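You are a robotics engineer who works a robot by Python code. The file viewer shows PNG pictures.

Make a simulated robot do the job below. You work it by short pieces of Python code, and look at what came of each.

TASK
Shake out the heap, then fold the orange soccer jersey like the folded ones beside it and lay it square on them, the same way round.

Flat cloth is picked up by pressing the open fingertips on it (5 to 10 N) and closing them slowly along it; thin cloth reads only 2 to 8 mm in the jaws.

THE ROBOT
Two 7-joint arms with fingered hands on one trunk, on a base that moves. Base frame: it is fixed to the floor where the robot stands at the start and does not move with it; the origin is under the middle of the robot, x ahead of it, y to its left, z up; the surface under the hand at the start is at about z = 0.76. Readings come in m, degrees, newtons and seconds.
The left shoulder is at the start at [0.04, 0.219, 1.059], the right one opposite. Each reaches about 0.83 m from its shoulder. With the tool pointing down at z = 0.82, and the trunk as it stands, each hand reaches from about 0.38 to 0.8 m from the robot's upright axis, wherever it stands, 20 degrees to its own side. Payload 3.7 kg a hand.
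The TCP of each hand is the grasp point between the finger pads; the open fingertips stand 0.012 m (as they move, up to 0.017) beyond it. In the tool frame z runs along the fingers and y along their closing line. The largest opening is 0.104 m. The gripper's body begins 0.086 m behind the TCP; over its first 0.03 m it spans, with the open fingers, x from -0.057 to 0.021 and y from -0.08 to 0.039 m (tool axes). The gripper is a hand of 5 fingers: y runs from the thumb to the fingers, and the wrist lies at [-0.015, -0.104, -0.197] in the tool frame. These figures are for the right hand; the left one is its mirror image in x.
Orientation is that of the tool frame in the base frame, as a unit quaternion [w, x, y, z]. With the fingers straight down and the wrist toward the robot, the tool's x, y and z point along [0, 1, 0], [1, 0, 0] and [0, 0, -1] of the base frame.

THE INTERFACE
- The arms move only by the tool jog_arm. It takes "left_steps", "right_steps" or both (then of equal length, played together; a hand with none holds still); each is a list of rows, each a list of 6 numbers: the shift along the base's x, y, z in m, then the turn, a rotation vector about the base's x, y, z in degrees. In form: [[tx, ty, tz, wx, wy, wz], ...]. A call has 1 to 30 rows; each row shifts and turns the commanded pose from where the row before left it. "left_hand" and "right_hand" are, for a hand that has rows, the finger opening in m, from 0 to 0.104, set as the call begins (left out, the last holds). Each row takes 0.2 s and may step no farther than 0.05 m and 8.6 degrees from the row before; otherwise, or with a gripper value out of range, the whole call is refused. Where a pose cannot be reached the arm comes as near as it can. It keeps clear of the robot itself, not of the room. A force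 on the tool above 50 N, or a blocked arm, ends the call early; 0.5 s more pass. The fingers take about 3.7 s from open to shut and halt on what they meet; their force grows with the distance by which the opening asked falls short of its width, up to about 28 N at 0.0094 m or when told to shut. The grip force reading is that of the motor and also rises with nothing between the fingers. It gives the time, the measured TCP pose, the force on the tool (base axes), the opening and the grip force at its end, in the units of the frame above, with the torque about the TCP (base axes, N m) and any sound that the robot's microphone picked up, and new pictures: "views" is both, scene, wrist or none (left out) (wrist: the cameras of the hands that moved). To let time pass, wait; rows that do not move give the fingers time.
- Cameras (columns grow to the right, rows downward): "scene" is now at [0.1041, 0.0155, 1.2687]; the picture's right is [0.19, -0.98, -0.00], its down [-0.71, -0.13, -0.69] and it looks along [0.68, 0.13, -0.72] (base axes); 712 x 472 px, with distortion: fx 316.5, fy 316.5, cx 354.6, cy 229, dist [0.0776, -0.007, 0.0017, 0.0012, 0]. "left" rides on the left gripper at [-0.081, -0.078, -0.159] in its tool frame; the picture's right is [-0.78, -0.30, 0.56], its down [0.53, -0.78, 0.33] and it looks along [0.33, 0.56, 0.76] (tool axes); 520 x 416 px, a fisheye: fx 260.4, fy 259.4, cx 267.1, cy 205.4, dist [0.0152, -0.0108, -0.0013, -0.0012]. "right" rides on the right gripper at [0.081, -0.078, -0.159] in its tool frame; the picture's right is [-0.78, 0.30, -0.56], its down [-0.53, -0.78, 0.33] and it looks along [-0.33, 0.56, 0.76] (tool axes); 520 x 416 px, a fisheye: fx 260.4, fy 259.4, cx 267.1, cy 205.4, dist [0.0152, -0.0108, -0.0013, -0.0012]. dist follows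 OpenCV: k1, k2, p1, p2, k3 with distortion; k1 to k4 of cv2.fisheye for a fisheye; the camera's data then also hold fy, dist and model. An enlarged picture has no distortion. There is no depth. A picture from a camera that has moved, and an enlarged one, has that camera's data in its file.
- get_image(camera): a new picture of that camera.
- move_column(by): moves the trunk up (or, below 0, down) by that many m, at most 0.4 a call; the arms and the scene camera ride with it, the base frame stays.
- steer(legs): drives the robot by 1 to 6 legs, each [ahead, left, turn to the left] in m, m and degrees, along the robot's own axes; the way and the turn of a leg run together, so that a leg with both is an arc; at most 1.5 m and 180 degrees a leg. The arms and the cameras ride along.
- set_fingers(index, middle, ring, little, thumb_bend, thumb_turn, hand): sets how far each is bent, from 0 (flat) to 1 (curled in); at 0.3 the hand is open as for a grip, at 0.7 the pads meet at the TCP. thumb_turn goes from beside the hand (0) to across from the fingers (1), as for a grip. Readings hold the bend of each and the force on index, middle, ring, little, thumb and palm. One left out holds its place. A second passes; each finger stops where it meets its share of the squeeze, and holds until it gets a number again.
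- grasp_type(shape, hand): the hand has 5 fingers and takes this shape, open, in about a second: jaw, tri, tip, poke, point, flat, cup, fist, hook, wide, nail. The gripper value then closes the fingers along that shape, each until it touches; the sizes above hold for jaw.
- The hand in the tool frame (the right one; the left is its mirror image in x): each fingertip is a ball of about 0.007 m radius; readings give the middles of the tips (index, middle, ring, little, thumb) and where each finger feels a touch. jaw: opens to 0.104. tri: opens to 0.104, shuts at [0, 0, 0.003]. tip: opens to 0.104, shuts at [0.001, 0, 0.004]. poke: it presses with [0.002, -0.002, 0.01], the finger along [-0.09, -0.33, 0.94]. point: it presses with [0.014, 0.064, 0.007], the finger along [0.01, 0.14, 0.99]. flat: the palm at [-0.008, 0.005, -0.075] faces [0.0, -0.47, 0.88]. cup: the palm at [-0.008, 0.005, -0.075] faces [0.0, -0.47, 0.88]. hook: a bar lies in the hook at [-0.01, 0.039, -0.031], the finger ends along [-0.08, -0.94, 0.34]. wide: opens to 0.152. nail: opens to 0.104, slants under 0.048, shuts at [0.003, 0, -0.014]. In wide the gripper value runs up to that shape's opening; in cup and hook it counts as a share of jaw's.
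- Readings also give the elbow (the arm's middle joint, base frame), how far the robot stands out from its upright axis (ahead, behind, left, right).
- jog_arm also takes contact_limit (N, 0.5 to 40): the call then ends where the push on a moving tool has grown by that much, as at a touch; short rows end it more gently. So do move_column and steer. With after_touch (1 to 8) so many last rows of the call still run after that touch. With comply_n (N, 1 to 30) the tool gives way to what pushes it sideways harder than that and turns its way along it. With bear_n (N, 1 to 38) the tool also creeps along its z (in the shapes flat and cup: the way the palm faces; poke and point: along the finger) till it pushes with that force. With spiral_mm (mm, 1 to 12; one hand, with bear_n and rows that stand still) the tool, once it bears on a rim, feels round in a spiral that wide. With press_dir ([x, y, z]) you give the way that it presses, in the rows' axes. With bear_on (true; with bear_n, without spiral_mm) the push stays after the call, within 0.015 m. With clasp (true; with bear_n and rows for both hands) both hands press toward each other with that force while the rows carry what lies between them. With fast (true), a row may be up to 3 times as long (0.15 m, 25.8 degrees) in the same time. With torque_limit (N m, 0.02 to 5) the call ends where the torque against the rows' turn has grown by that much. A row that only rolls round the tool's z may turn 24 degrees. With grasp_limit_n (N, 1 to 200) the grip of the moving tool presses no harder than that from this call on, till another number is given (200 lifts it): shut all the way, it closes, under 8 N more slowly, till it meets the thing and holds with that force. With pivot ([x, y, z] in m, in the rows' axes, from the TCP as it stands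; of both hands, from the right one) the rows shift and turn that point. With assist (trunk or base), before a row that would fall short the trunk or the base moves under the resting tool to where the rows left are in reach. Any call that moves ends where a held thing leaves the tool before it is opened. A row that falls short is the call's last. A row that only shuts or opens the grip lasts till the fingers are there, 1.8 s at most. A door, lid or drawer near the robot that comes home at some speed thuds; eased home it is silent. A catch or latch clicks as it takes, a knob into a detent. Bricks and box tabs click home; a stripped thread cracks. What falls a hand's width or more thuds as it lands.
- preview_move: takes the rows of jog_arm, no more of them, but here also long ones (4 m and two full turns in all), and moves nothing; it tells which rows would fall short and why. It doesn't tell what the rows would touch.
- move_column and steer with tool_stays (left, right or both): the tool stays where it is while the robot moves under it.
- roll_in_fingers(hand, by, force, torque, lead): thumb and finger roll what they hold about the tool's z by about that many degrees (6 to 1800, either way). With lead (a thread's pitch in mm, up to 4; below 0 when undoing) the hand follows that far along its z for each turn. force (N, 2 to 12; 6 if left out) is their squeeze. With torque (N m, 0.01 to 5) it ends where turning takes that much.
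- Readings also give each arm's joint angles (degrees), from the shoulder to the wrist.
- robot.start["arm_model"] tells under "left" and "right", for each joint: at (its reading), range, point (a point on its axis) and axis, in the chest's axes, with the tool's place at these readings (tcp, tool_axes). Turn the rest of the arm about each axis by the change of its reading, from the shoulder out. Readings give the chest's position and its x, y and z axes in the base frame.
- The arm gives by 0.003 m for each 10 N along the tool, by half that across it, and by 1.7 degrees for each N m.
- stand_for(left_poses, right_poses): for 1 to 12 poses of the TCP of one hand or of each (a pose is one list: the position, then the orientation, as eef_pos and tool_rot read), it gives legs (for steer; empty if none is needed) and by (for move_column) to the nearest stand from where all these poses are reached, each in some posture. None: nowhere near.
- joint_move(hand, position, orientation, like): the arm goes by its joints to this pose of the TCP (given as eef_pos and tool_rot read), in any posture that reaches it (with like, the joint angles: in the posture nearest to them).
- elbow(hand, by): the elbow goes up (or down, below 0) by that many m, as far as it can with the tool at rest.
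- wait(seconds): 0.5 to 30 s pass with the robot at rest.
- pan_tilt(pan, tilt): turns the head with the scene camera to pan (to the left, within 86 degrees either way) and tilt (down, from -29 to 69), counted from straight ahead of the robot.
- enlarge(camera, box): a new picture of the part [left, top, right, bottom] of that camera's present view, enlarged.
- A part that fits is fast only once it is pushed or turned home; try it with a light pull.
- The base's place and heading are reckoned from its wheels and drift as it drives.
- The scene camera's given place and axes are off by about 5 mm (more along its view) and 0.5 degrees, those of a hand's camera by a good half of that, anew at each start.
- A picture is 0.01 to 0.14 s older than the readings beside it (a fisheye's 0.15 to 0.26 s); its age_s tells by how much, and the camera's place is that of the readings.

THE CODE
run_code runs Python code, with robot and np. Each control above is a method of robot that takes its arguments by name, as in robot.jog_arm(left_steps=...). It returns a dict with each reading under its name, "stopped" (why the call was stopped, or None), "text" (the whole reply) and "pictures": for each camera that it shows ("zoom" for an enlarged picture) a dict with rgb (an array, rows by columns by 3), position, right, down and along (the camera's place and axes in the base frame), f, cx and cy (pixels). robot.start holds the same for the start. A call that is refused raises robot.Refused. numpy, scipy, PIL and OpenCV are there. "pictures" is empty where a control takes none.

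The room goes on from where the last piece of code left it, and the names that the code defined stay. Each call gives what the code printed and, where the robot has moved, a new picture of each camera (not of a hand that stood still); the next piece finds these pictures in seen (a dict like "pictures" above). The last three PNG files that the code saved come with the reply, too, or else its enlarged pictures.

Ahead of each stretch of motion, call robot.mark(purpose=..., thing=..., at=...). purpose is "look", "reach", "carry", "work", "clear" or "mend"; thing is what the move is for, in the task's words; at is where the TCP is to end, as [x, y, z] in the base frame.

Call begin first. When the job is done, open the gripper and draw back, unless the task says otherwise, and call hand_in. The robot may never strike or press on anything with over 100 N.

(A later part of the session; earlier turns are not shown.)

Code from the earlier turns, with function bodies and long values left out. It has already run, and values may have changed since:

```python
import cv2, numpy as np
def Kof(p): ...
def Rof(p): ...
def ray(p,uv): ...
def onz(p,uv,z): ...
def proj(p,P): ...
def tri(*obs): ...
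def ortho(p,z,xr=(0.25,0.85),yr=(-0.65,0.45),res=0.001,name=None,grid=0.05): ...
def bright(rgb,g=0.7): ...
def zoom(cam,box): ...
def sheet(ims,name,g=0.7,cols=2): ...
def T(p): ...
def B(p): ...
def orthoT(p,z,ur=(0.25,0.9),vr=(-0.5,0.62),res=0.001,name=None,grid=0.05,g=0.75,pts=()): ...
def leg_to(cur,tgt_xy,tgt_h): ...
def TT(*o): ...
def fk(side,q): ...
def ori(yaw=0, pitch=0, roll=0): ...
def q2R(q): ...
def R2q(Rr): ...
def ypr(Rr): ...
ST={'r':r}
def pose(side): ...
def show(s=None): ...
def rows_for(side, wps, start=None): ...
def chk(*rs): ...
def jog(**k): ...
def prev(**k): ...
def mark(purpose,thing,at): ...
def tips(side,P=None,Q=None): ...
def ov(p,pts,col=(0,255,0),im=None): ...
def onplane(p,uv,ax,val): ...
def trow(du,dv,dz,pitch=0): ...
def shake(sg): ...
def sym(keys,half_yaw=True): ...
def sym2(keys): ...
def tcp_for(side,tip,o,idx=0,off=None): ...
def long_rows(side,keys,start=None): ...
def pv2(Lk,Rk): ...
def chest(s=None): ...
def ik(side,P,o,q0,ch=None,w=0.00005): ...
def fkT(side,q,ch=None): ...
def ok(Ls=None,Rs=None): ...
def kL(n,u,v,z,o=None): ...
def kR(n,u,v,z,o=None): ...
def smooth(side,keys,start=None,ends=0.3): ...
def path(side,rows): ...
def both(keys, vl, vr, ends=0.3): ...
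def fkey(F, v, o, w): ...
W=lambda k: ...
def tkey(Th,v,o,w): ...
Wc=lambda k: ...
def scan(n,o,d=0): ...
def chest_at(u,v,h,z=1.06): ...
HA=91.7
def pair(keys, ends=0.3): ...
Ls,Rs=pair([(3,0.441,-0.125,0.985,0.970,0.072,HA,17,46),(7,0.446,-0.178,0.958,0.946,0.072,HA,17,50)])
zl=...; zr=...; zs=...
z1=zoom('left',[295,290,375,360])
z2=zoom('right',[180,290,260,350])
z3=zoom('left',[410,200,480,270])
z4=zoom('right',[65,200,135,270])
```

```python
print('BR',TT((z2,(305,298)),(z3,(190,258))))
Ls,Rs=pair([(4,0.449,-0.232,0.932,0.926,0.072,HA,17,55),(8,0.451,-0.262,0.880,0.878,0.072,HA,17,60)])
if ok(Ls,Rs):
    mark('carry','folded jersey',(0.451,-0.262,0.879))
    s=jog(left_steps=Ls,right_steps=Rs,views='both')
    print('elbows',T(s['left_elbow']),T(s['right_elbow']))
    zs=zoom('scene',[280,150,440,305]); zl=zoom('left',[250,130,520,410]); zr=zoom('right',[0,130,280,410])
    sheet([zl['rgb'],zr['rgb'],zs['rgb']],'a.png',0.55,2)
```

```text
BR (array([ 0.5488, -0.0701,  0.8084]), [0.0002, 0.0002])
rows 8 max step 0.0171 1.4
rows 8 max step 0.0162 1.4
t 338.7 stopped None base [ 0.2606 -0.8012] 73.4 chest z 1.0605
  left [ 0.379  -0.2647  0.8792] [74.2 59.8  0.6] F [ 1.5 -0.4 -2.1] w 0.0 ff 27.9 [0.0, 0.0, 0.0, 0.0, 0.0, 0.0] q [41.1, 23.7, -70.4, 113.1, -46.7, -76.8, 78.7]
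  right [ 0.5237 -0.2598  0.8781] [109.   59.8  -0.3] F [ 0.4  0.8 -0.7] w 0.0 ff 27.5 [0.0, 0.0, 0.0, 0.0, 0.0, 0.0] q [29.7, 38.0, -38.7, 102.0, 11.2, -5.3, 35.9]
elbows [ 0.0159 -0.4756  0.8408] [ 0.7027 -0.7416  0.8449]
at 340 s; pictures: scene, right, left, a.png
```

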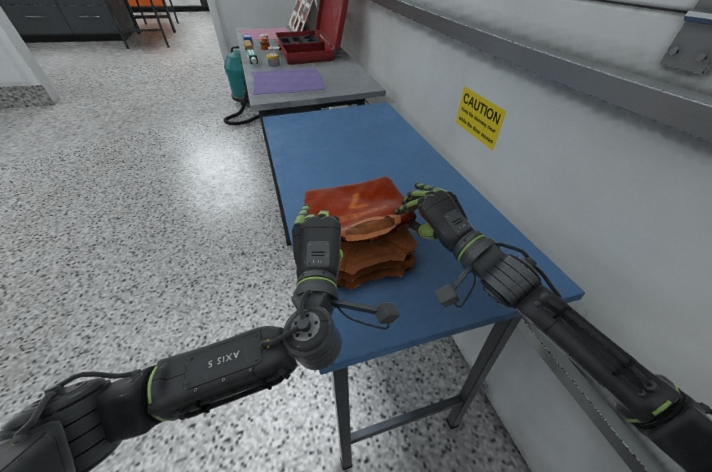

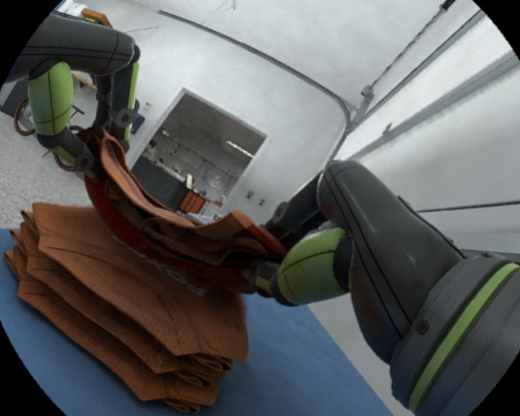

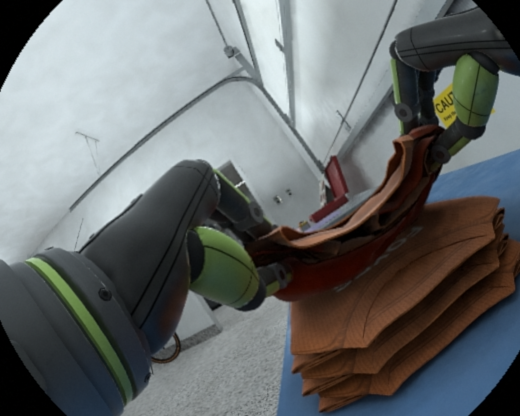

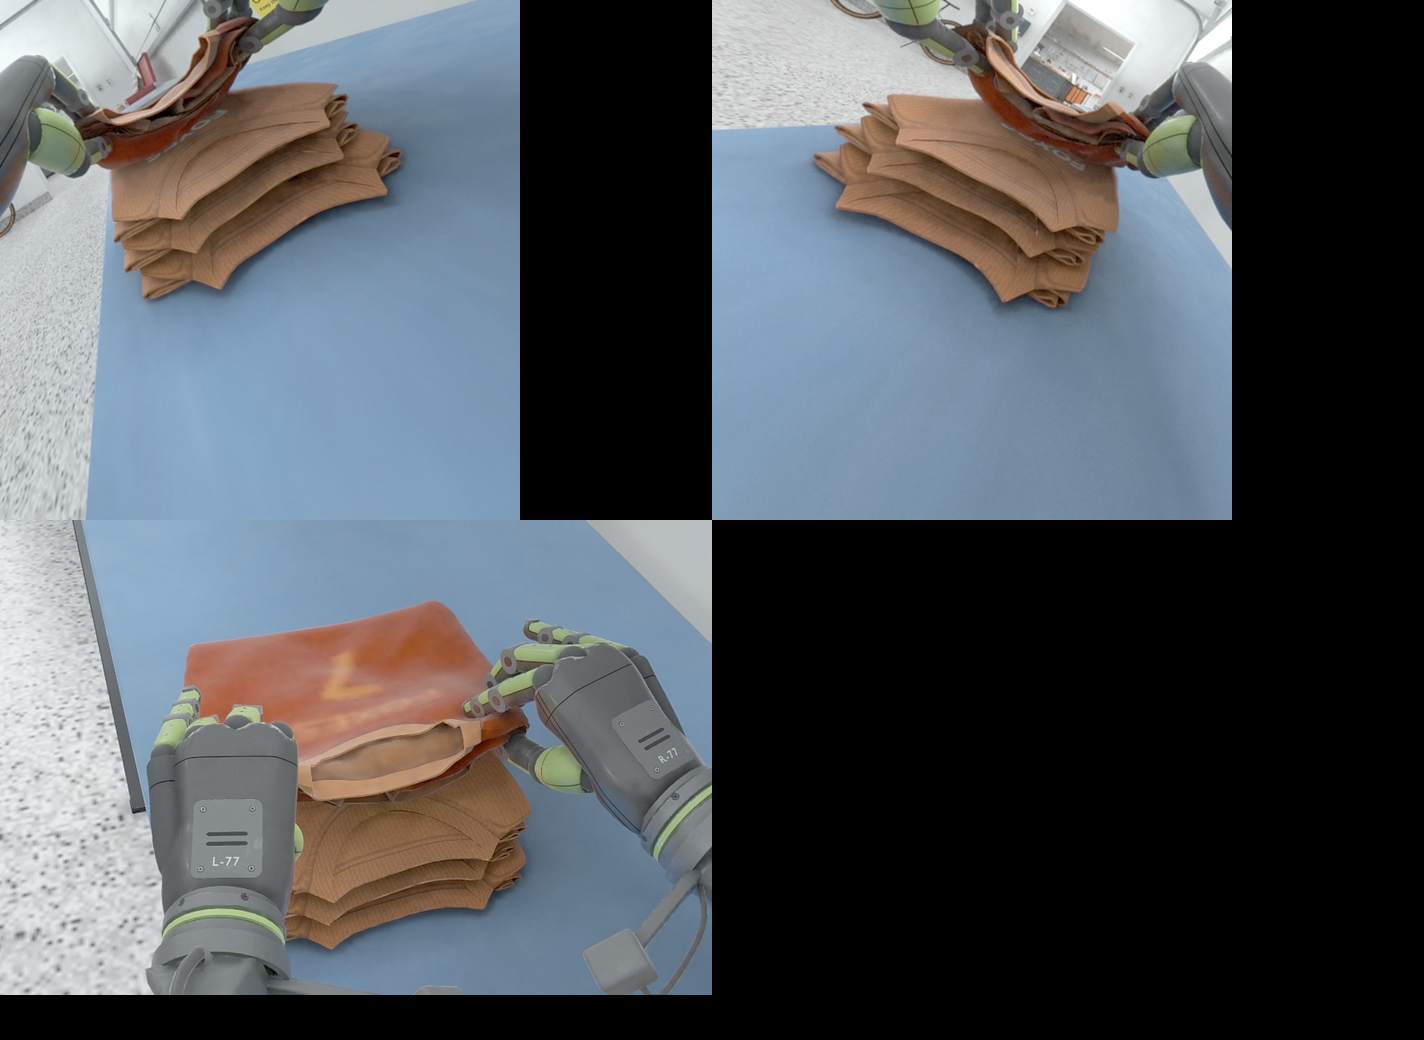

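```python
for z in (0.83,0.84,0.85,0.86): print(z,onplane(zs,[(190,127),(310,112),(432,81),(450,92)],2,z).round(3).tolist())
print('stack tips',onplane(zs,[(334,383),(490,340)],2,0.822), 'corner',onplane(zs,[(531,288)],2,0.822))
print('my tips',TT((zs,(315,277)),(zl,(127,120))),TT((zs,(467,234)),(zr,(398,103))))
print('stack tips tri',TT((zl,(181,219)),(zr,(185,143)),(zs,(334,383))),TT((zl,(329,125)),(zr,(346,232)),(zs,(490,340))))
print('stack corners tri',TT((zl,(112,218)),(zr,(176,96))),TT((zl,(336,85)),(zr,(406,232)),(zs,(531,288))))
print(tips('left'),tips('right'))
```

```text
0.83 [[0.359, -0.058, 0.83], [0.455, -0.064, 0.83], [0.566, -0.049, 0.83], [0.574, -0.069, 0.83]]
0.84 [[0.358, -0.072, 0.84], [0.452, -0.079, 0.84], [0.56, -0.064, 0.84], [0.568, -0.083, 0.84]]
0.85 [[0.356, -0.086, 0.85], [0.448, -0.093, 0.85], [0.553, -0.078, 0.85], [0.562, -0.097, 0.85]]
0.86 [[0.355, -0.101, 0.86], [0.445, -0.107, 0.86], [0.547, -0.093, 0.86], [0.555, -0.111, 0.86]]
stack tips [[ 0.3977 -0.3331  0.822 ]
 [ 0.5012 -0.3275  0.822 ]] corner [ 0.5454 -0.2922  0.822 ]
my tips (array([ 0.4043, -0.2891,  0.8713]), [0.0058, 0.0058]) (array([ 0.4914, -0.3   ,  0.8908]), [0.0012, 0.0012])
stack tips tri (array([ 0.4022, -0.3224,  0.8055]), [0.0028, 0.0039, 0.0022]) (array([ 0.5107, -0.3157,  0.8056]), [0.0026, 0.0027, 0.0025])
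stack corners tri (array([ 0.3611, -0.3046,  0.8163]), [0.004, 0.004]) (array([ 0.5541, -0.2838,  0.8094]), [0.0027, 0.0027, 0.003])
[[ 0.3864 -0.2637  0.8778]
 [ 0.3713 -0.257   0.8776]
 [ 0.3529 -0.2564  0.8777]
 [ 0.34   -0.2448  0.9204]
 [ 0.3773 -0.2711  0.8642]] [[ 0.5164 -0.2567  0.8789]
 [ 0.5339 -0.2529  0.878 ]
 [ 0.5507 -0.2512  0.8771]
 [ 0.5611 -0.2367  0.9204]
 [ 0.5224 -0.2639  0.8666]]
at 340 s; pictures: none, as the robot has not moved
```

```python
Ls,Rs=pair([(2,0.454,-0.275,0.868,0.867,0.073,92.2,17,60),(5,0.455,-0.280,0.845,0.843,0.073,92.5,17,60)])
if ok(Ls,Rs):
    mark('carry','folded jersey',(0.455,-0.280,0.844))
    s=jog(left_steps=Ls,right_steps=Rs,views='both')
    print('elbows',T(s['left_elbow']),T(s['right_elbow']))
    zs=zoom('scene',[280,150,440,305]); zl=zoom('left',[250,100,520,380]); zr=zoom('right',[20,110,290,390])
    sheet([zl['rgb'],zr['rgb'],zs['rgb']],'a.png',0.55,2)
    print(tips('left'),tips('right'))
```

```text
rows 5 max step 0.009 0.3
rows 5 max step 0.0092 0.2
t 345.1 stopped None base [ 0.2606 -0.8012] 73.4 chest z 1.0605
  left [ 0.3821 -0.2834  0.8466] [75.6 60.3 -0.4] F [ 1.6 -0.2 -0.1] w 0.0 ff 28.1 [0.0, 0.0, 0.1, 0.0, 0.3, 0.1] q [36.7, 22.3, -72.8, 110.6, -53.6, -77.5, 82.7]
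  right [ 0.5277 -0.2767  0.8438] [109.2  60.5   0.2] F [ 0.3  0.7 -0.2] w 0.0 ff 28.2 [0.0, 0.0, 0.0, 0.0, 0.1, 0.0] q [23.5, 37.8, -36.5, 100.5, 9.6, 0.9, 34.4]
elbows [ 0.0186 -0.4936  0.8239] [ 0.6957 -0.7641  0.831 ]
[[ 0.3894 -0.2823  0.8453]
 [ 0.3743 -0.2758  0.845 ]
 [ 0.3559 -0.2754  0.8449]
 [ 0.3425 -0.2642  0.8875]
 [ 0.3806 -0.2897  0.8315]] [[ 0.5204 -0.2737  0.8447]
 [ 0.5379 -0.2697  0.8437]
 [ 0.5546 -0.2679  0.8427]
 [ 0.5652 -0.2537  0.886 ]
 [ 0.5264 -0.2807  0.8322]]
at 345 s; pictures: scene, right, left, a.png
```

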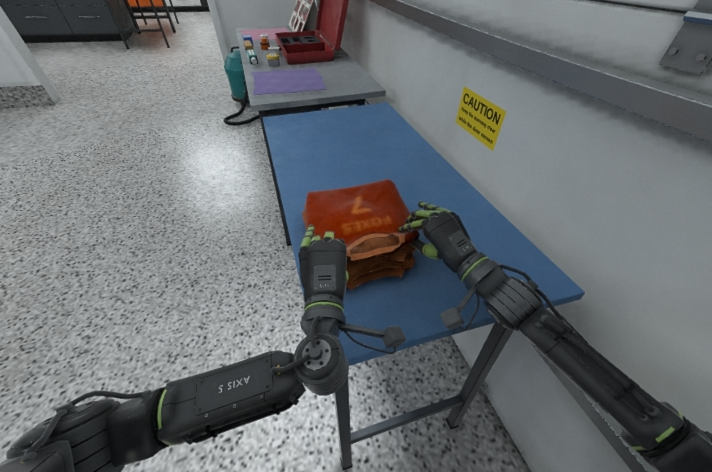

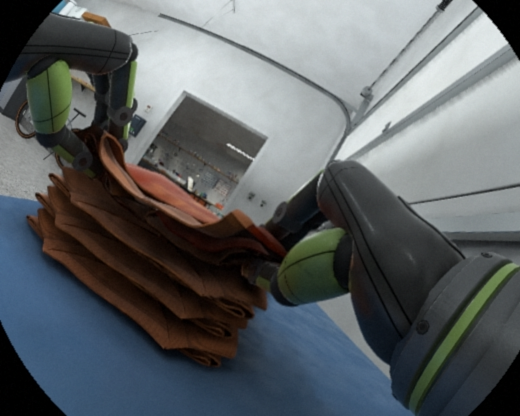

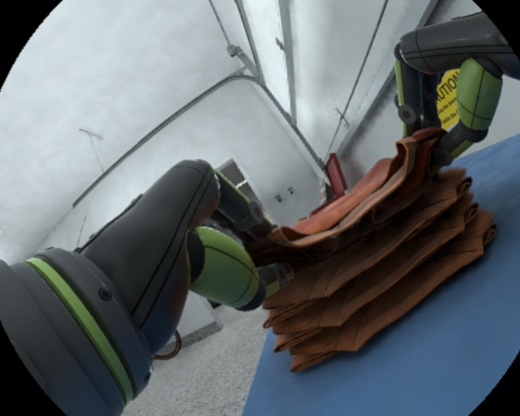

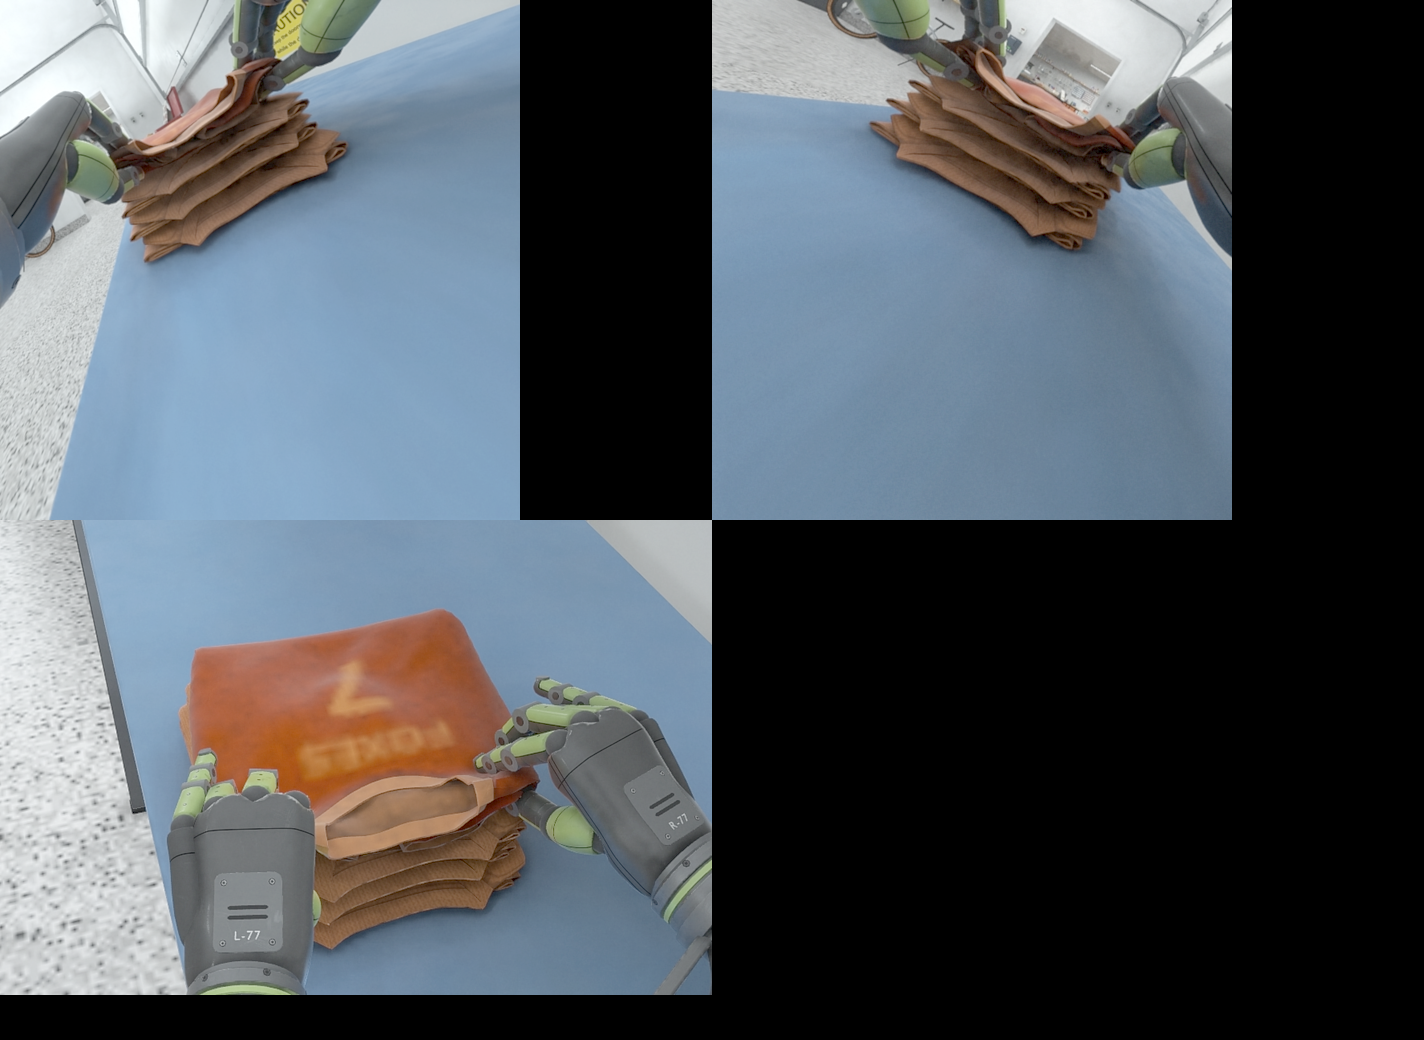

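```python
for z in (0.835,0.845,0.855): print(z,'fold',onplane(zs,[(197,130),(315,119),(440,90),(460,98)],2,z).round(3).tolist(),'near side',onplane(zs,[(190,185),(192,230)],2,z).round(3).tolist(),'far side',onplane(zs,[(485,150),(510,200),(538,262)],2,z).round(3).tolist())
print('my tips',TT((zs,(329,337)),(zl,(143,160))),TT((zs,(477,300)),(zr,(383,117))))
print('stack tips',onplane(zs,[(334,383),(490,340)],2,0.822))
z1=zoom('left',[255,200,375,340]); z2=zoom('right',[165,190,295,340]); z3=zoom('left',[380,110,490,230]); z4=zoom('right',[45,110,165,240])
sheet([z1['rgb'],z2['rgb'],z3['rgb'],z4['rgb']],'a.png',0.5,2)
```

```text
0.835 fold [[0.363, -0.07, 0.835], [0.455, -0.082, 0.835], [0.564, -0.071, 0.835], [0.576, -0.087, 0.835]] near side [[0.346, -0.136, 0.835], [0.339, -0.186, 0.835]] far side [[0.568, -0.158, 0.835], [0.562, -0.218, 0.835], [0.553, -0.283, 0.835]]
0.845 fold [[0.361, -0.084, 0.845], [0.451, -0.096, 0.845], [0.558, -0.085, 0.845], [0.569, -0.1, 0.845]] near side [[0.345, -0.149, 0.845], [0.338, -0.198, 0.845]] far side [[0.562, -0.17, 0.845], [0.556, -0.229, 0.845], [0.547, -0.292, 0.845]]
0.855 fold [[0.36, -0.099, 0.855], [0.448, -0.11, 0.855], [0.552, -0.099, 0.855], [0.563, -0.114, 0.855]] near side [[0.344, -0.162, 0.855], [0.337, -0.209, 0.855]] far side [[0.555, -0.182, 0.855], [0.55, -0.24, 0.855], [0.541, -0.302, 0.855]]
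my tips (array([ 0.3996, -0.3134,  0.8406]), [0.0008, 0.0008]) (array([ 0.4943, -0.3206,  0.8547]), [0.0025, 0.0025])
stack tips [[ 0.3977 -0.3334  0.822 ]
 [ 0.5013 -0.3277  0.822 ]]
at 345 s; pictures: a.png
```

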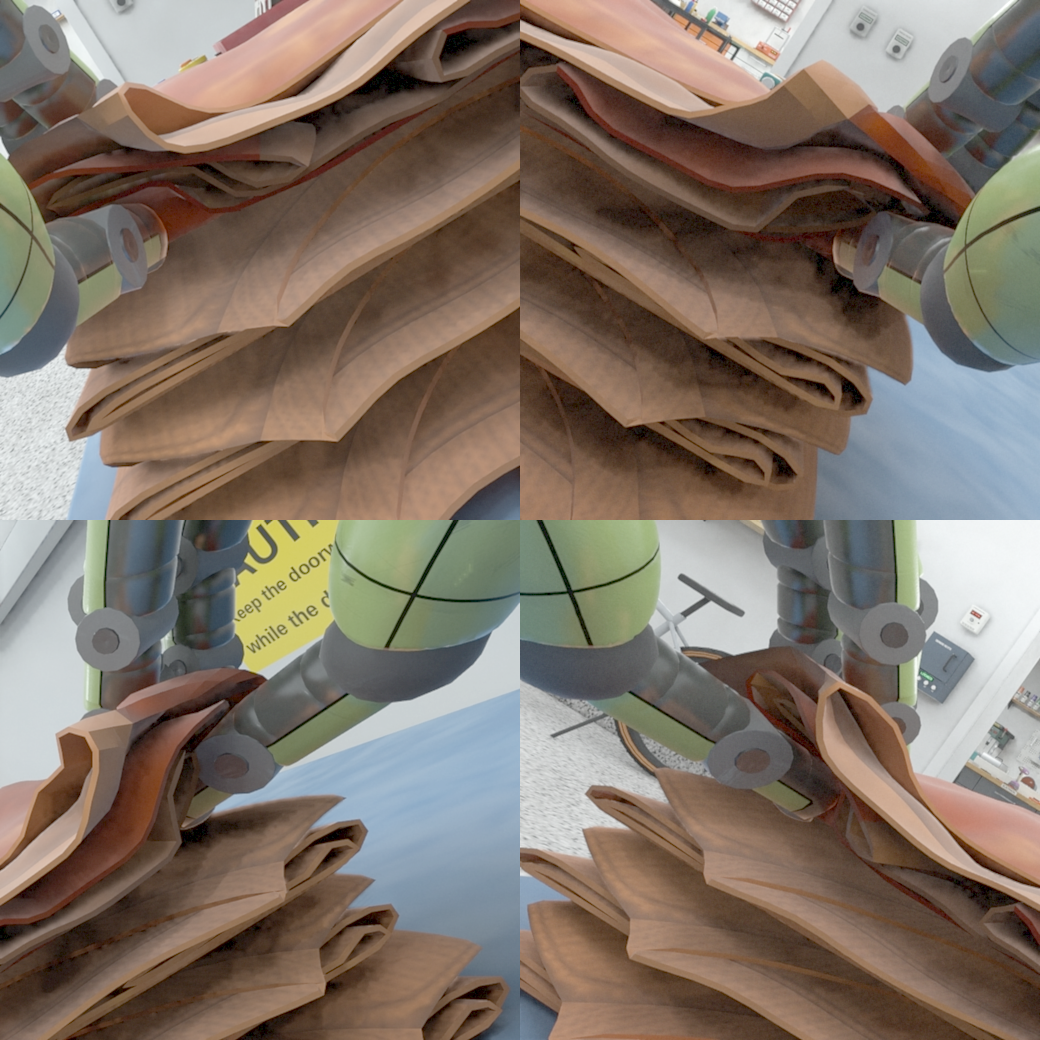

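```python
def rel(side,yaw):
    th=tips(side)[4]; b=-np.array([np.cos(np.radians(yaw)),np.sin(np.radians(yaw)),0]); keys=[]
    bb=0.5*b+0.5*np.array([0.04,-1,0])
    for k,w,back,z,pt in [(3,0.020,0.0,0.835,60),(6,0.036,0.013,0.836,60),(10,0.04,0.058,0.838,59),(14,0.04,0.105,0.865,54)]:
        p=th+bb*back; p[2]=z; o=(yaw,pt,0)
        keys.append((k,p-T(ori(*o).apply([0,-w/2-0.0078,0.002])),o))
    return smooth(side,keys),keys[-1][1]
Ls,eL=rel('left',75.5); Rs,eR=rel('right',109.3); print(eL,eR)
if ok(Ls,Rs):
    mark('clear','folded jersey',tuple((eL+eR)/2))
    s=jog(left_steps=Ls,right_steps=Rs,left_hand=0.04,right_hand=0.04,views='both')
    print('elbows',T(s['left_elbow']),T(s['right_elbow']))
    zs=zoom('scene',[280,150,440,305]); zl=zoom('left',[230,130,470,370]); zr=zoom('right',[60,130,300,370])
    sheet([zl['rgb'],zr['rgb'],zs['rgb']],'a.png',0.55,2)
```

```text
[ 0.3733 -0.3788  0.8887] [ 0.5409 -0.3688  0.8887]
rows 14 max step 0.0146 1.5
rows 14 max step 0.0146 1.5
t 349.1 stopped None base [ 0.2606 -0.8012] 73.4 chest z 1.06
  left [ 0.3729 -0.3778  0.8879] [75.7 54.  -0.3] F [ 0.7 -0.1 -1.9] w 0.0408 ff 0.1 [0.1, 0.0, 0.0, 0.0, 0.0, 0.1] q [33.5, 17.0, -74.7, 129.4, -51.6, -93.9, 64.2]
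  right [ 0.5406 -0.3687  0.8876] [109.5  53.5  -0.3] F [ 0.7  0.9 -0.5] w 0.0408 ff 0.0 [0.1, 0.0, 0.1, 0.1, 0.0, 0.0] q [14.0, 55.2, -28.2, 124.2, 15.6, -12.6, 39.5]
elbows [ 0.0427 -0.5108  0.806 ] [ 0.7472 -0.8364  0.8821]
at 349 s; pictures: scene, right, left, a.png
```

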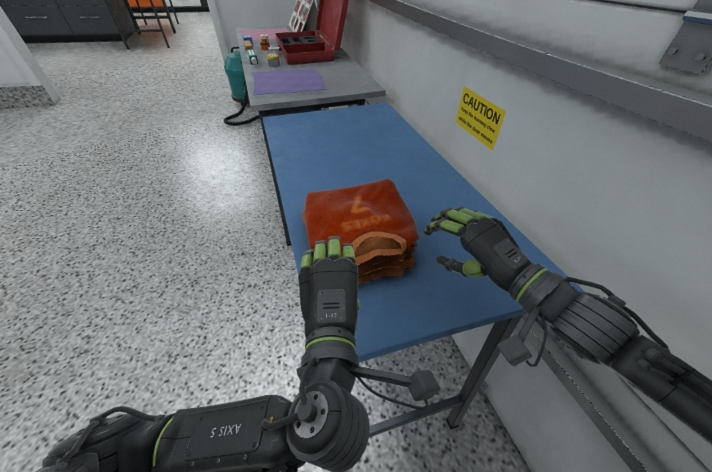

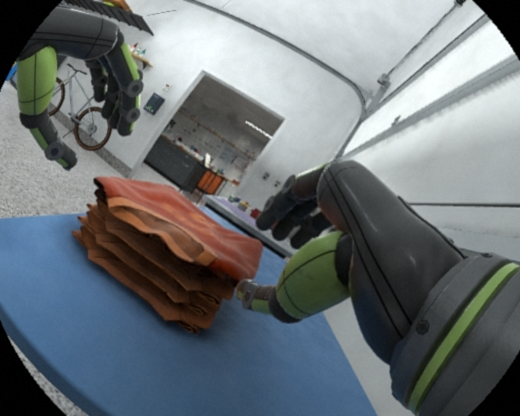

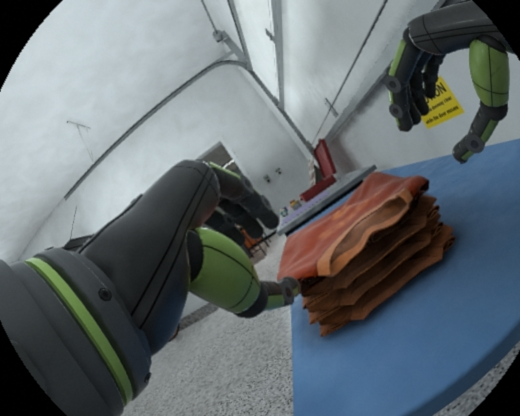

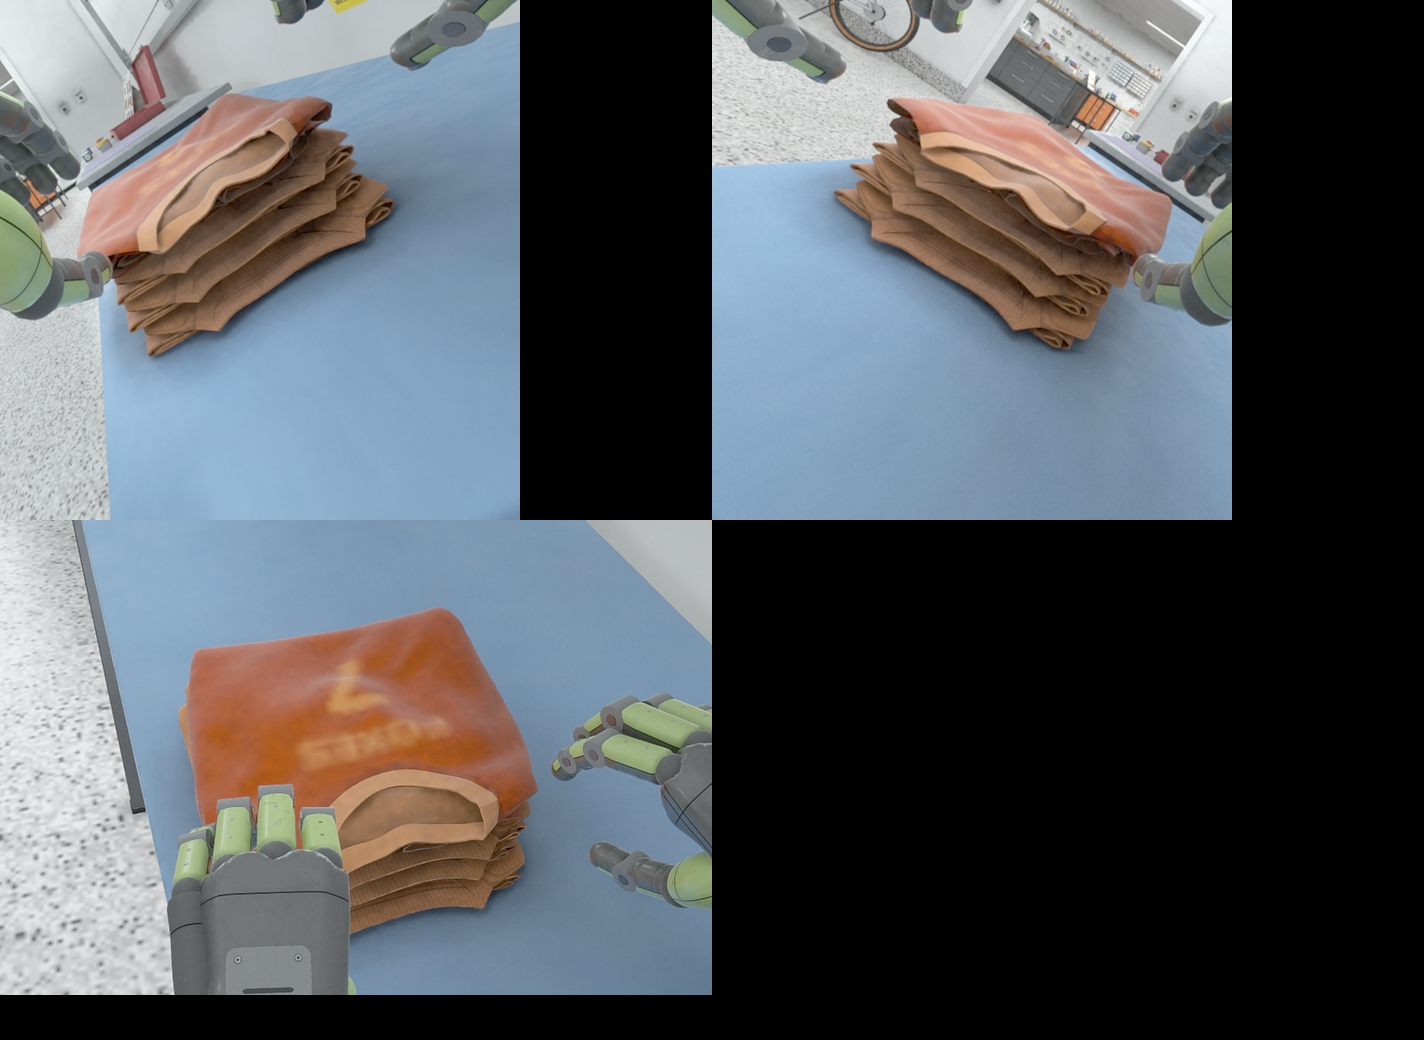

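```python
print('near tip',TT((zl,(160,251)),(zr,(210,148))))
print('far tip',TT((zl,(291,140)),(zr,(365,228)),(zs,(484,319))))
print('far corner',TT((zl,(331,104)),(zr,(428,256)),(zs,(537,271))))
print('near corner',TT((zl,(82,250)),(zr,(177,100))))
print('stack near tip',TT((zl,(185,273)),(zr,(205,181))),'far tip',TT((zl,(327,179)),(zr,(352,276)),(zs,(490,340))))
print('stack far corner',TT((zl,(348,135)),(zr,(415,288))),'near corner',TT((zr,(180,130)),(zl,(113,282))))
S=robot.get_image(camera='scene')['pictures']['scene']
z1=zoom('left',[270,160,460,340]); z2=zoom('right',[65,165,275,345])
sheet([z1['rgb'],z2['rgb']],'a.png',0.55,2)
orthoT(zs,0.84,ur=(0.3,0.62),vr=(-0.38,-0.02),res=0.0006,name='o1.png',grid=0.04)
```

```text
near tip (array([ 0.4002, -0.3425,  0.8325]), [0.0015, 0.0015])
far tip (array([ 0.5003, -0.3266,  0.8403]), [0.0041, 0.0015, 0.0039])
far corner (array([ 0.5475, -0.2967,  0.8387]), [0.003, 0.0018, 0.002])
near corner (array([ 0.3608, -0.3327,  0.8486]), [0.0087, 0.0087])
stack near tip (array([ 0.4049, -0.3351,  0.8106]), [0.001, 0.001]) far tip (array([ 0.511 , -0.3149,  0.8045]), [0.0024, 0.001, 0.0019])
stack far corner (array([ 0.5521, -0.2901,  0.8115]), [0.0006, 0.0006]) near corner (array([ 0.361 , -0.314 ,  0.8203]), [0.0024, 0.0024])
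at 349 s; pictures: a.png, o1.png
```

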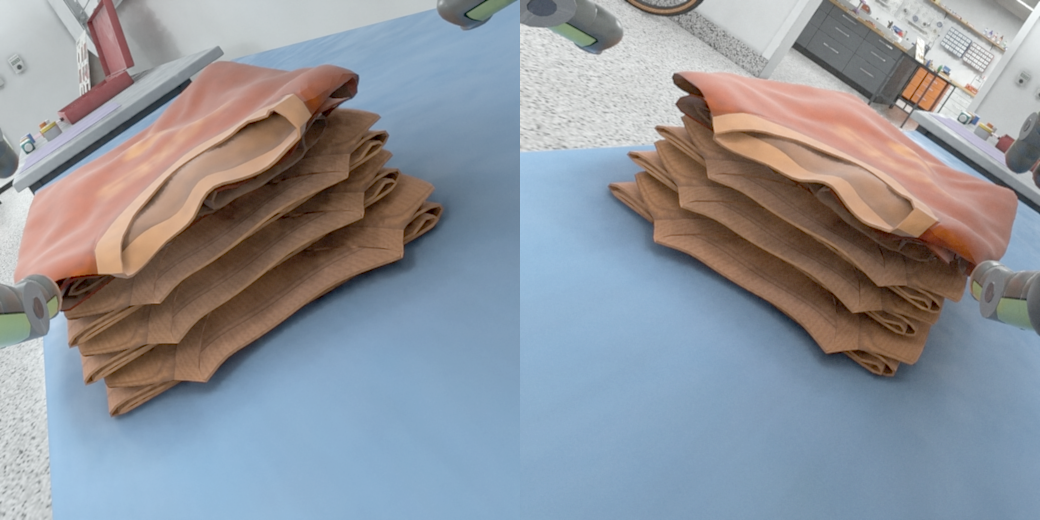

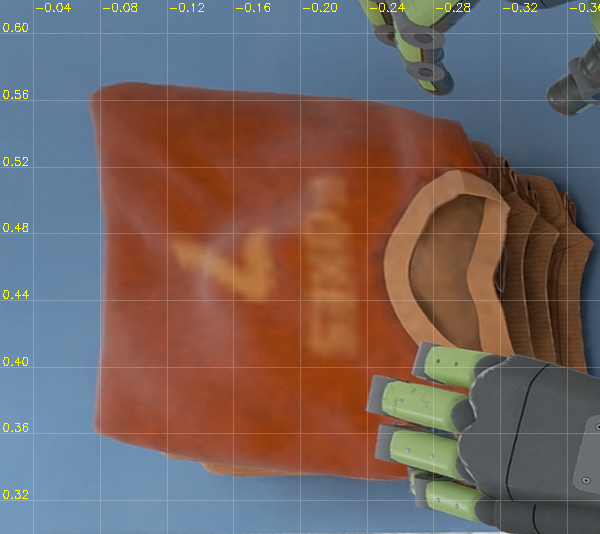

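```python
print('far fold corner',TT((z1,(215,62)),(zs,(440,89))),TT((z2,(492,188)),(zs,(455,95))))
print('near fold corner',TT((z2,(340,98)),(zs,(197,130))),TT((z1,(35,195)),(zs,(197,130))))
z3=zoom('left',[275,165,405,275]); z4=zoom('right',[130,165,275,290]); z5=zoom('scene',[295,170,425,265])
sheet([z3['rgb'],z4['rgb'],z5['rgb']],'a.png',0.8,2)
print(T(z3['position']),T(z4['position']))
```

```text
far fold corner (array([ 0.556 , -0.1043,  0.8588]), [0.0054, 0.0054]) (array([ 0.549 , -0.1284,  0.8659]), [0.0042, 0.0042])
near fold corner (array([ 0.3613, -0.0851,  0.8447]), [0.0006, 0.0006]) (array([ 0.3621, -0.0875,  0.8473]), [0.0008, 0.0008])
[ 0.4078 -0.5665  0.9184] [ 0.5228 -0.5602  0.9192]
at 349 s; pictures: a.png
```

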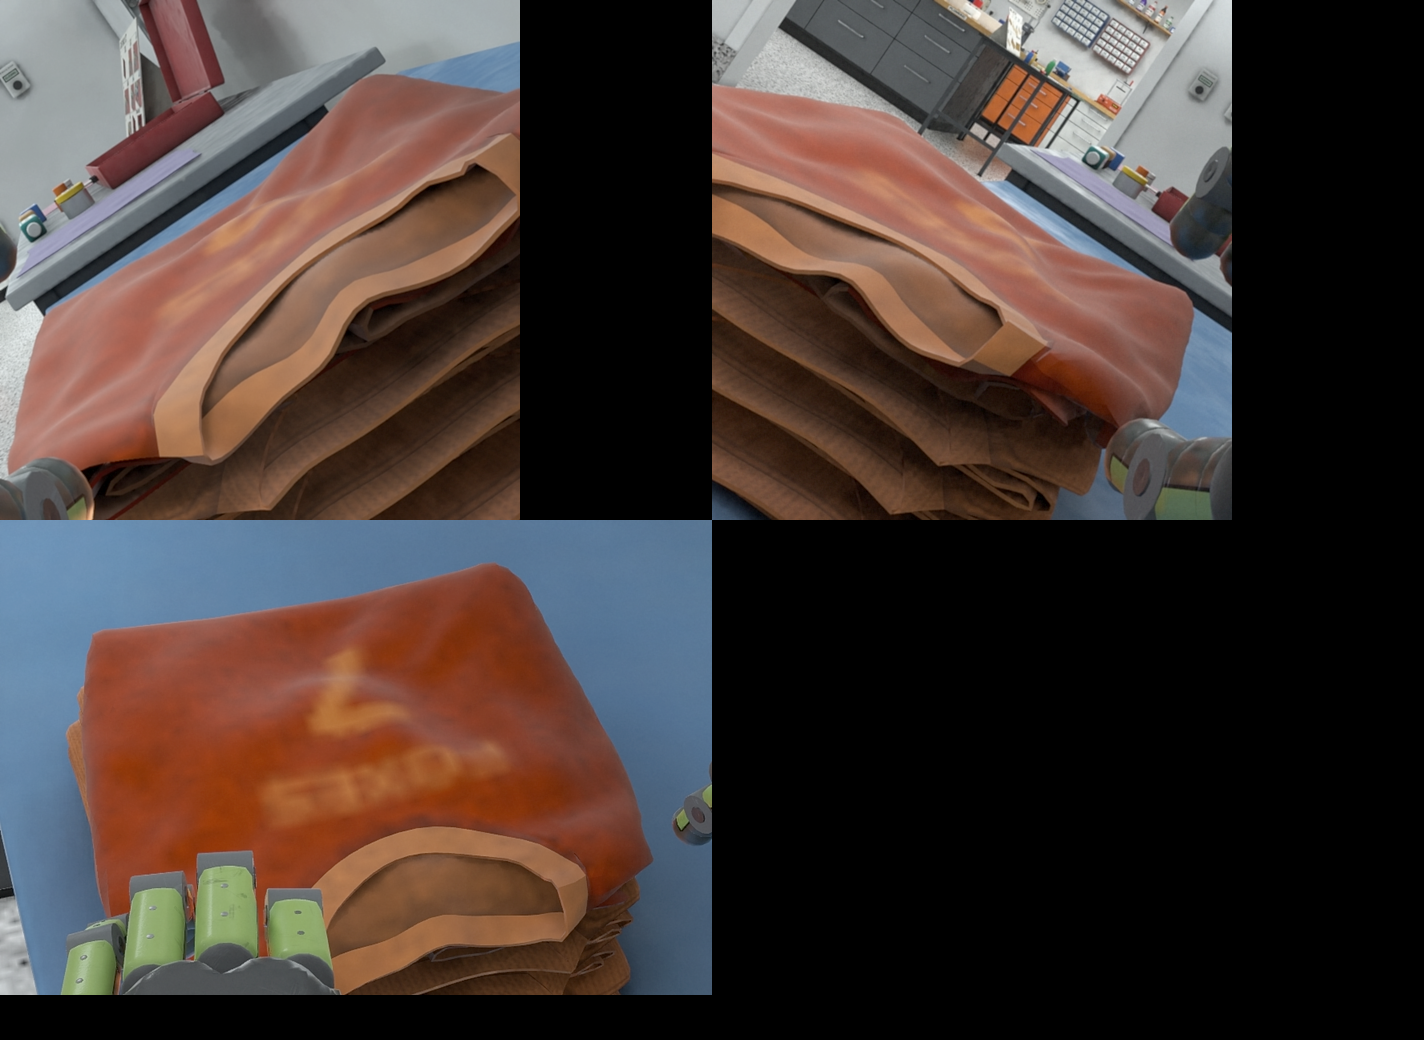

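```python
qR=np.array(ST['r']['right_joint angles']); qL=np.array(ST['r']['left_joint angles'])
for P_,o in [((0.55,-0.385,1.02),(100,42,0)),((0.54,-0.40,1.02),(95,45,0))]:
    q,e=ik('right',np.array(P_),o,qR); print(q.round(0),round(e,4),fkT('right',q)[2][3].round(3))
Ls=smooth('left',[(4,(0.335,-0.385,0.955),(73,50,0)),(8,(0.275,-0.365,1.01),(68,45,0))])
Rs=smooth('right',[(4,(0.545,-0.385,0.955),(103,50,0)),(8,(0.545,-0.395,1.02),(93,48,0))])
print(ok(Ls,Rs))
print('door rail',TT((S,(600,60)),(S,(600,60))) if False else onplane(S,[(560,42),(700,92),(700,112)],0,0.86))
```

```text
[ 46.  59. -29. 136.  41. -55.  41.] 0.0001 [ 0.779 -0.772  0.952]
[ 41.  55. -27. 143.  29. -63.  48.] 0.0001 [ 0.769 -0.766  0.931]
rows 8 max step 0.0237 2.0
rows 8 max step 0.0196 2.9
left hand would fall short: row 5, 6, 7, 8 (row 5: joint 4 at its end (1 is at the shoulder); short by 0.02 m and 2.0 degrees; the last pose is in reach with the trunk moved by -0.15 m; with assist the robot looks for a place from which the rows are in reach)
left 
False
door rail [[ 0.86   -0.1376  1.1207]
 [ 0.86   -0.388   1.1087]
 [ 0.86   -0.4028  1.0879]]
at 349 s; pictures: scene
```

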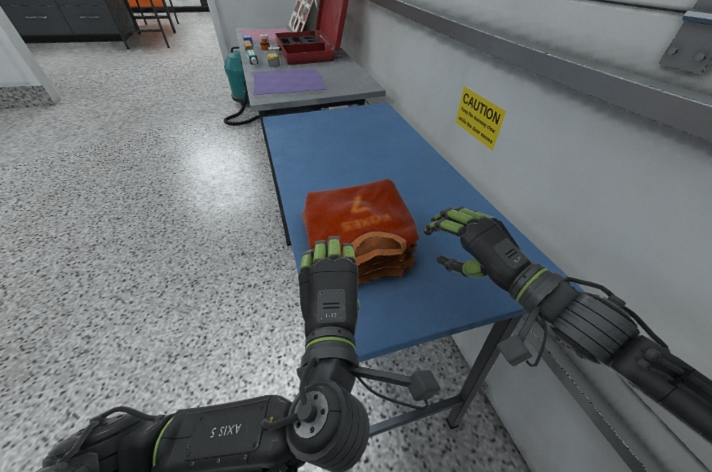

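```python
Ls=smooth('left',[(4,(0.325,-0.368,0.945),(72,47,0)),(9,(0.235,-0.315,1.00),(66,38,0))])
Rs=smooth('right',[(4,(0.548,-0.370,0.945),(103,49,0)),(9,(0.575,-0.355,1.02),(90,44,0))])
q,e=ik('right',np.array((0.575,-0.355,1.02)),(90,44,0),qR); print(q.round(0),round(e,4),fkT('right',q)[2][3].round(3))
if ok(Ls,Rs):
    mark('clear','folded jersey',(0.575,-0.355,1.02))
    s=jog(left_steps=Ls,right_steps=Rs,left_hand=0.085,right_hand=0.085,views='both')
    print('elbows',T(s['left_elbow']),T(s['right_elbow']))
    zs=zoom('scene',[280,150,440,305])
    sheet([zs['rgb']],'a.png',0.7,1)
```

```text
[ 45.  51. -29. 133.  28. -63.  44.] 0.0001 [ 0.761 -0.742  0.926]
rows 9 max step 0.0272 2.4
rows 9 max step 0.0182 3.2
left hand would fall short: row 5, 6, 7, 8, 9 (row 5: joint 4 at its end (1 is at the shoulder); short by 0.02 m and 2.0 degrees; the last pose is in reach with the trunk moved by -0.05 m; with assist the robot looks for a place from which the rows are in reach)
left
at 349 s; pictures: scene
```

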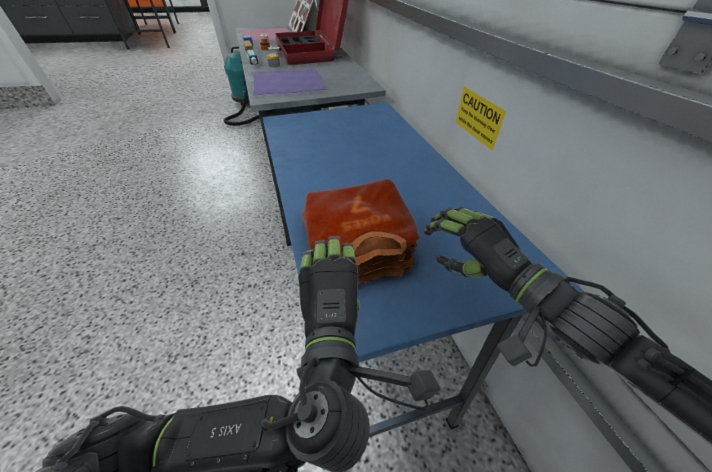

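```python
Ls=smooth('left',[(4,(0.320,-0.345,0.945),(74,50,0)),(9,(0.215,-0.255,0.99),(73,45,0))])
if ok(Ls,Rs):
    mark('clear','folded jersey',(0.575,-0.355,1.02))
    s=jog(left_steps=Ls,right_steps=Rs,left_hand=0.085,right_hand=0.085,views='both')
    print('elbows',T(s['left_elbow']),T(s['right_elbow']))
    zs=zoom('scene',[280,150,440,305])
    sheet([zs['rgb']],'a.png',0.7,1)
```

```text
rows 9 max step 0.0336 1.2
rows 9 max step 0.0182 3.2
t 352.0 stopped None base [ 0.2606 -0.8012] 73.4 chest z 1.0604
  left [ 0.2148 -0.256   0.9887] [73.4 44.8 -0. ] F [ 1.1 -0.1 -1.9] w 0.0854 ff 0.0 [0.0, 0.1, 0.0, 0.0, 0.1, 0.1] q [42.3, 49.9, -36.3, 138.6, 5.8, -78.4, 57.4]
  right [ 0.5747 -0.3541  1.0203] [90.1 44.   0.1] F [ 0.7  0.7 -0.4] w 0.0852 ff 0.1 [0.0, 0.1, 0.1, 0.0, 0.0, 0.0] q [45.8, 52.1, -29.8, 133.2, 27.9, -62.8, 45.3]
elbows [-0.117  -0.4834  0.9138] [ 0.7636 -0.7429  0.9319]
at 352 s; pictures: scene, right, left, a.png
```

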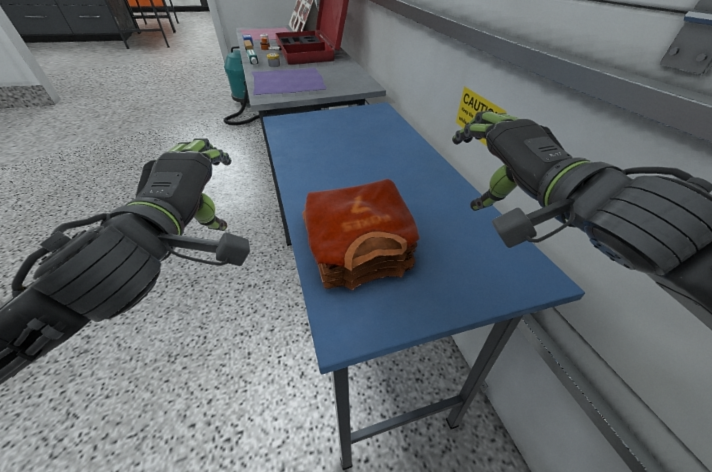

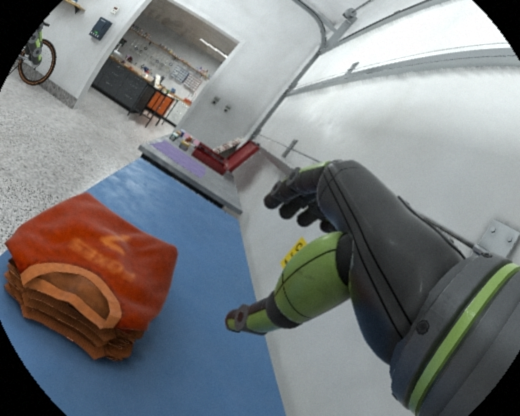

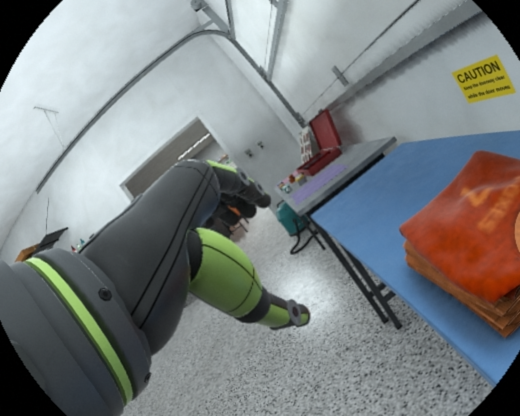

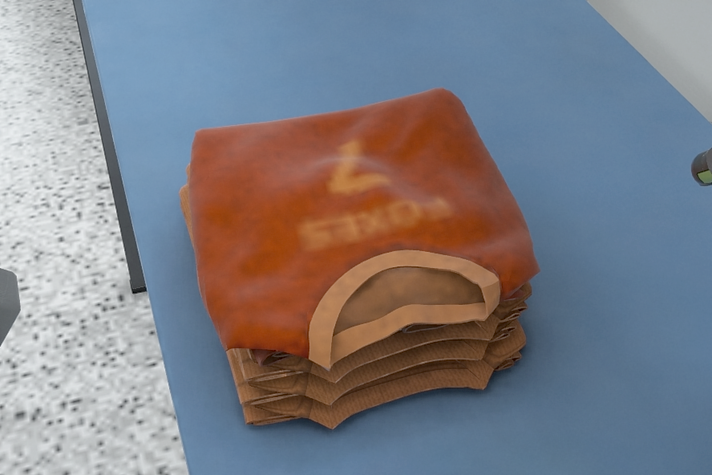

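```python
zl=zoom('left',[385,140,520,345]); zr=zoom('right',[0,180,195,375])
Lp,Rp=seen['left'],seen['right']
print('near shoulder',TT((zs,(227,348)),(Rp,(6,243))),TT((zs,(227,348)),(Lp,(492,301))))
print('near fold',TT((zs,(196,132)),(Rp,(85,194)),(Lp,(401,229))))
print('far fold',TT((zs,(445,89)),(Rp,(177,248)),(Lp,(478,152))))
print('far shoulder',TT((zs,(539,270)),(Rp,(145,330))))
print('tips',TT((zs,(329,369)),(Rp,(22,284))),TT((zs,(485,319)),(Rp,(101,329))))
print('stack bottom tips',onplane(zs,[(331,429),(482,389)],2,0.762))
sheet([zl['rgb'],zr['rgb']],'a.png',0.65,2)
```

```text
near shoulder (array([ 0.3405, -0.2958,  0.8262]), [0.0034, 0.0034]) (array([ 0.3383, -0.3101,  0.8467]), [0.0004, 0.0004])
near fold (array([ 0.3612, -0.1001,  0.8452]), [0.0079, 0.0059, 0.0033])
far fold (array([ 0.5531, -0.118 ,  0.8608]), [0.0073, 0.0029, 0.0045])
far shoulder (array([ 0.548 , -0.2963,  0.8361]), [0.0041, 0.0041])
tips (array([ 0.3956, -0.332 ,  0.8291]), [0.0034, 0.0034]) (array([ 0.499 , -0.3247,  0.8332]), [0.0042, 0.0042])
stack bottom tips [[ 0.3982 -0.3216  0.762 ]
 [ 0.5054 -0.3184  0.762 ]]
at 352 s; pictures: a.png
```

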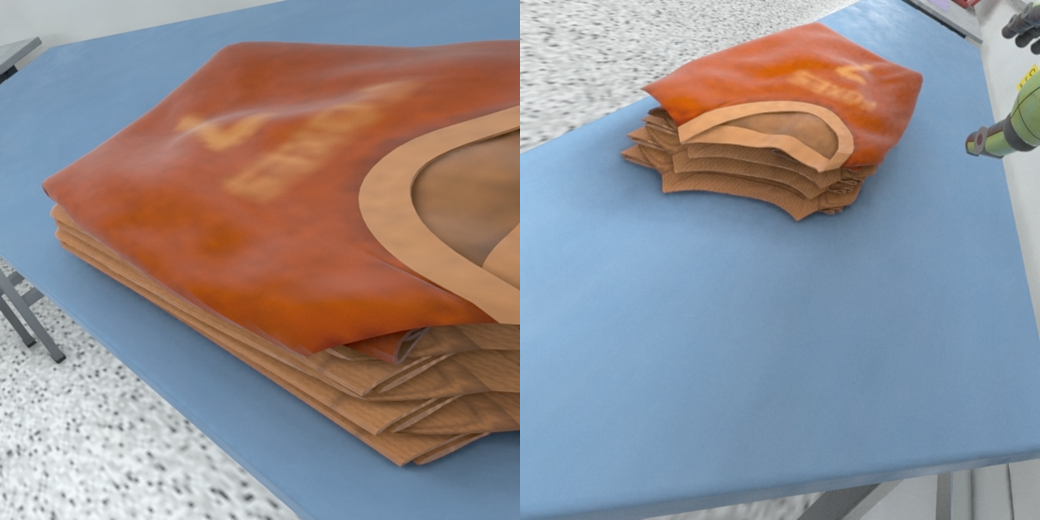

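Request:
hand_in()

```text
Handed in.
```

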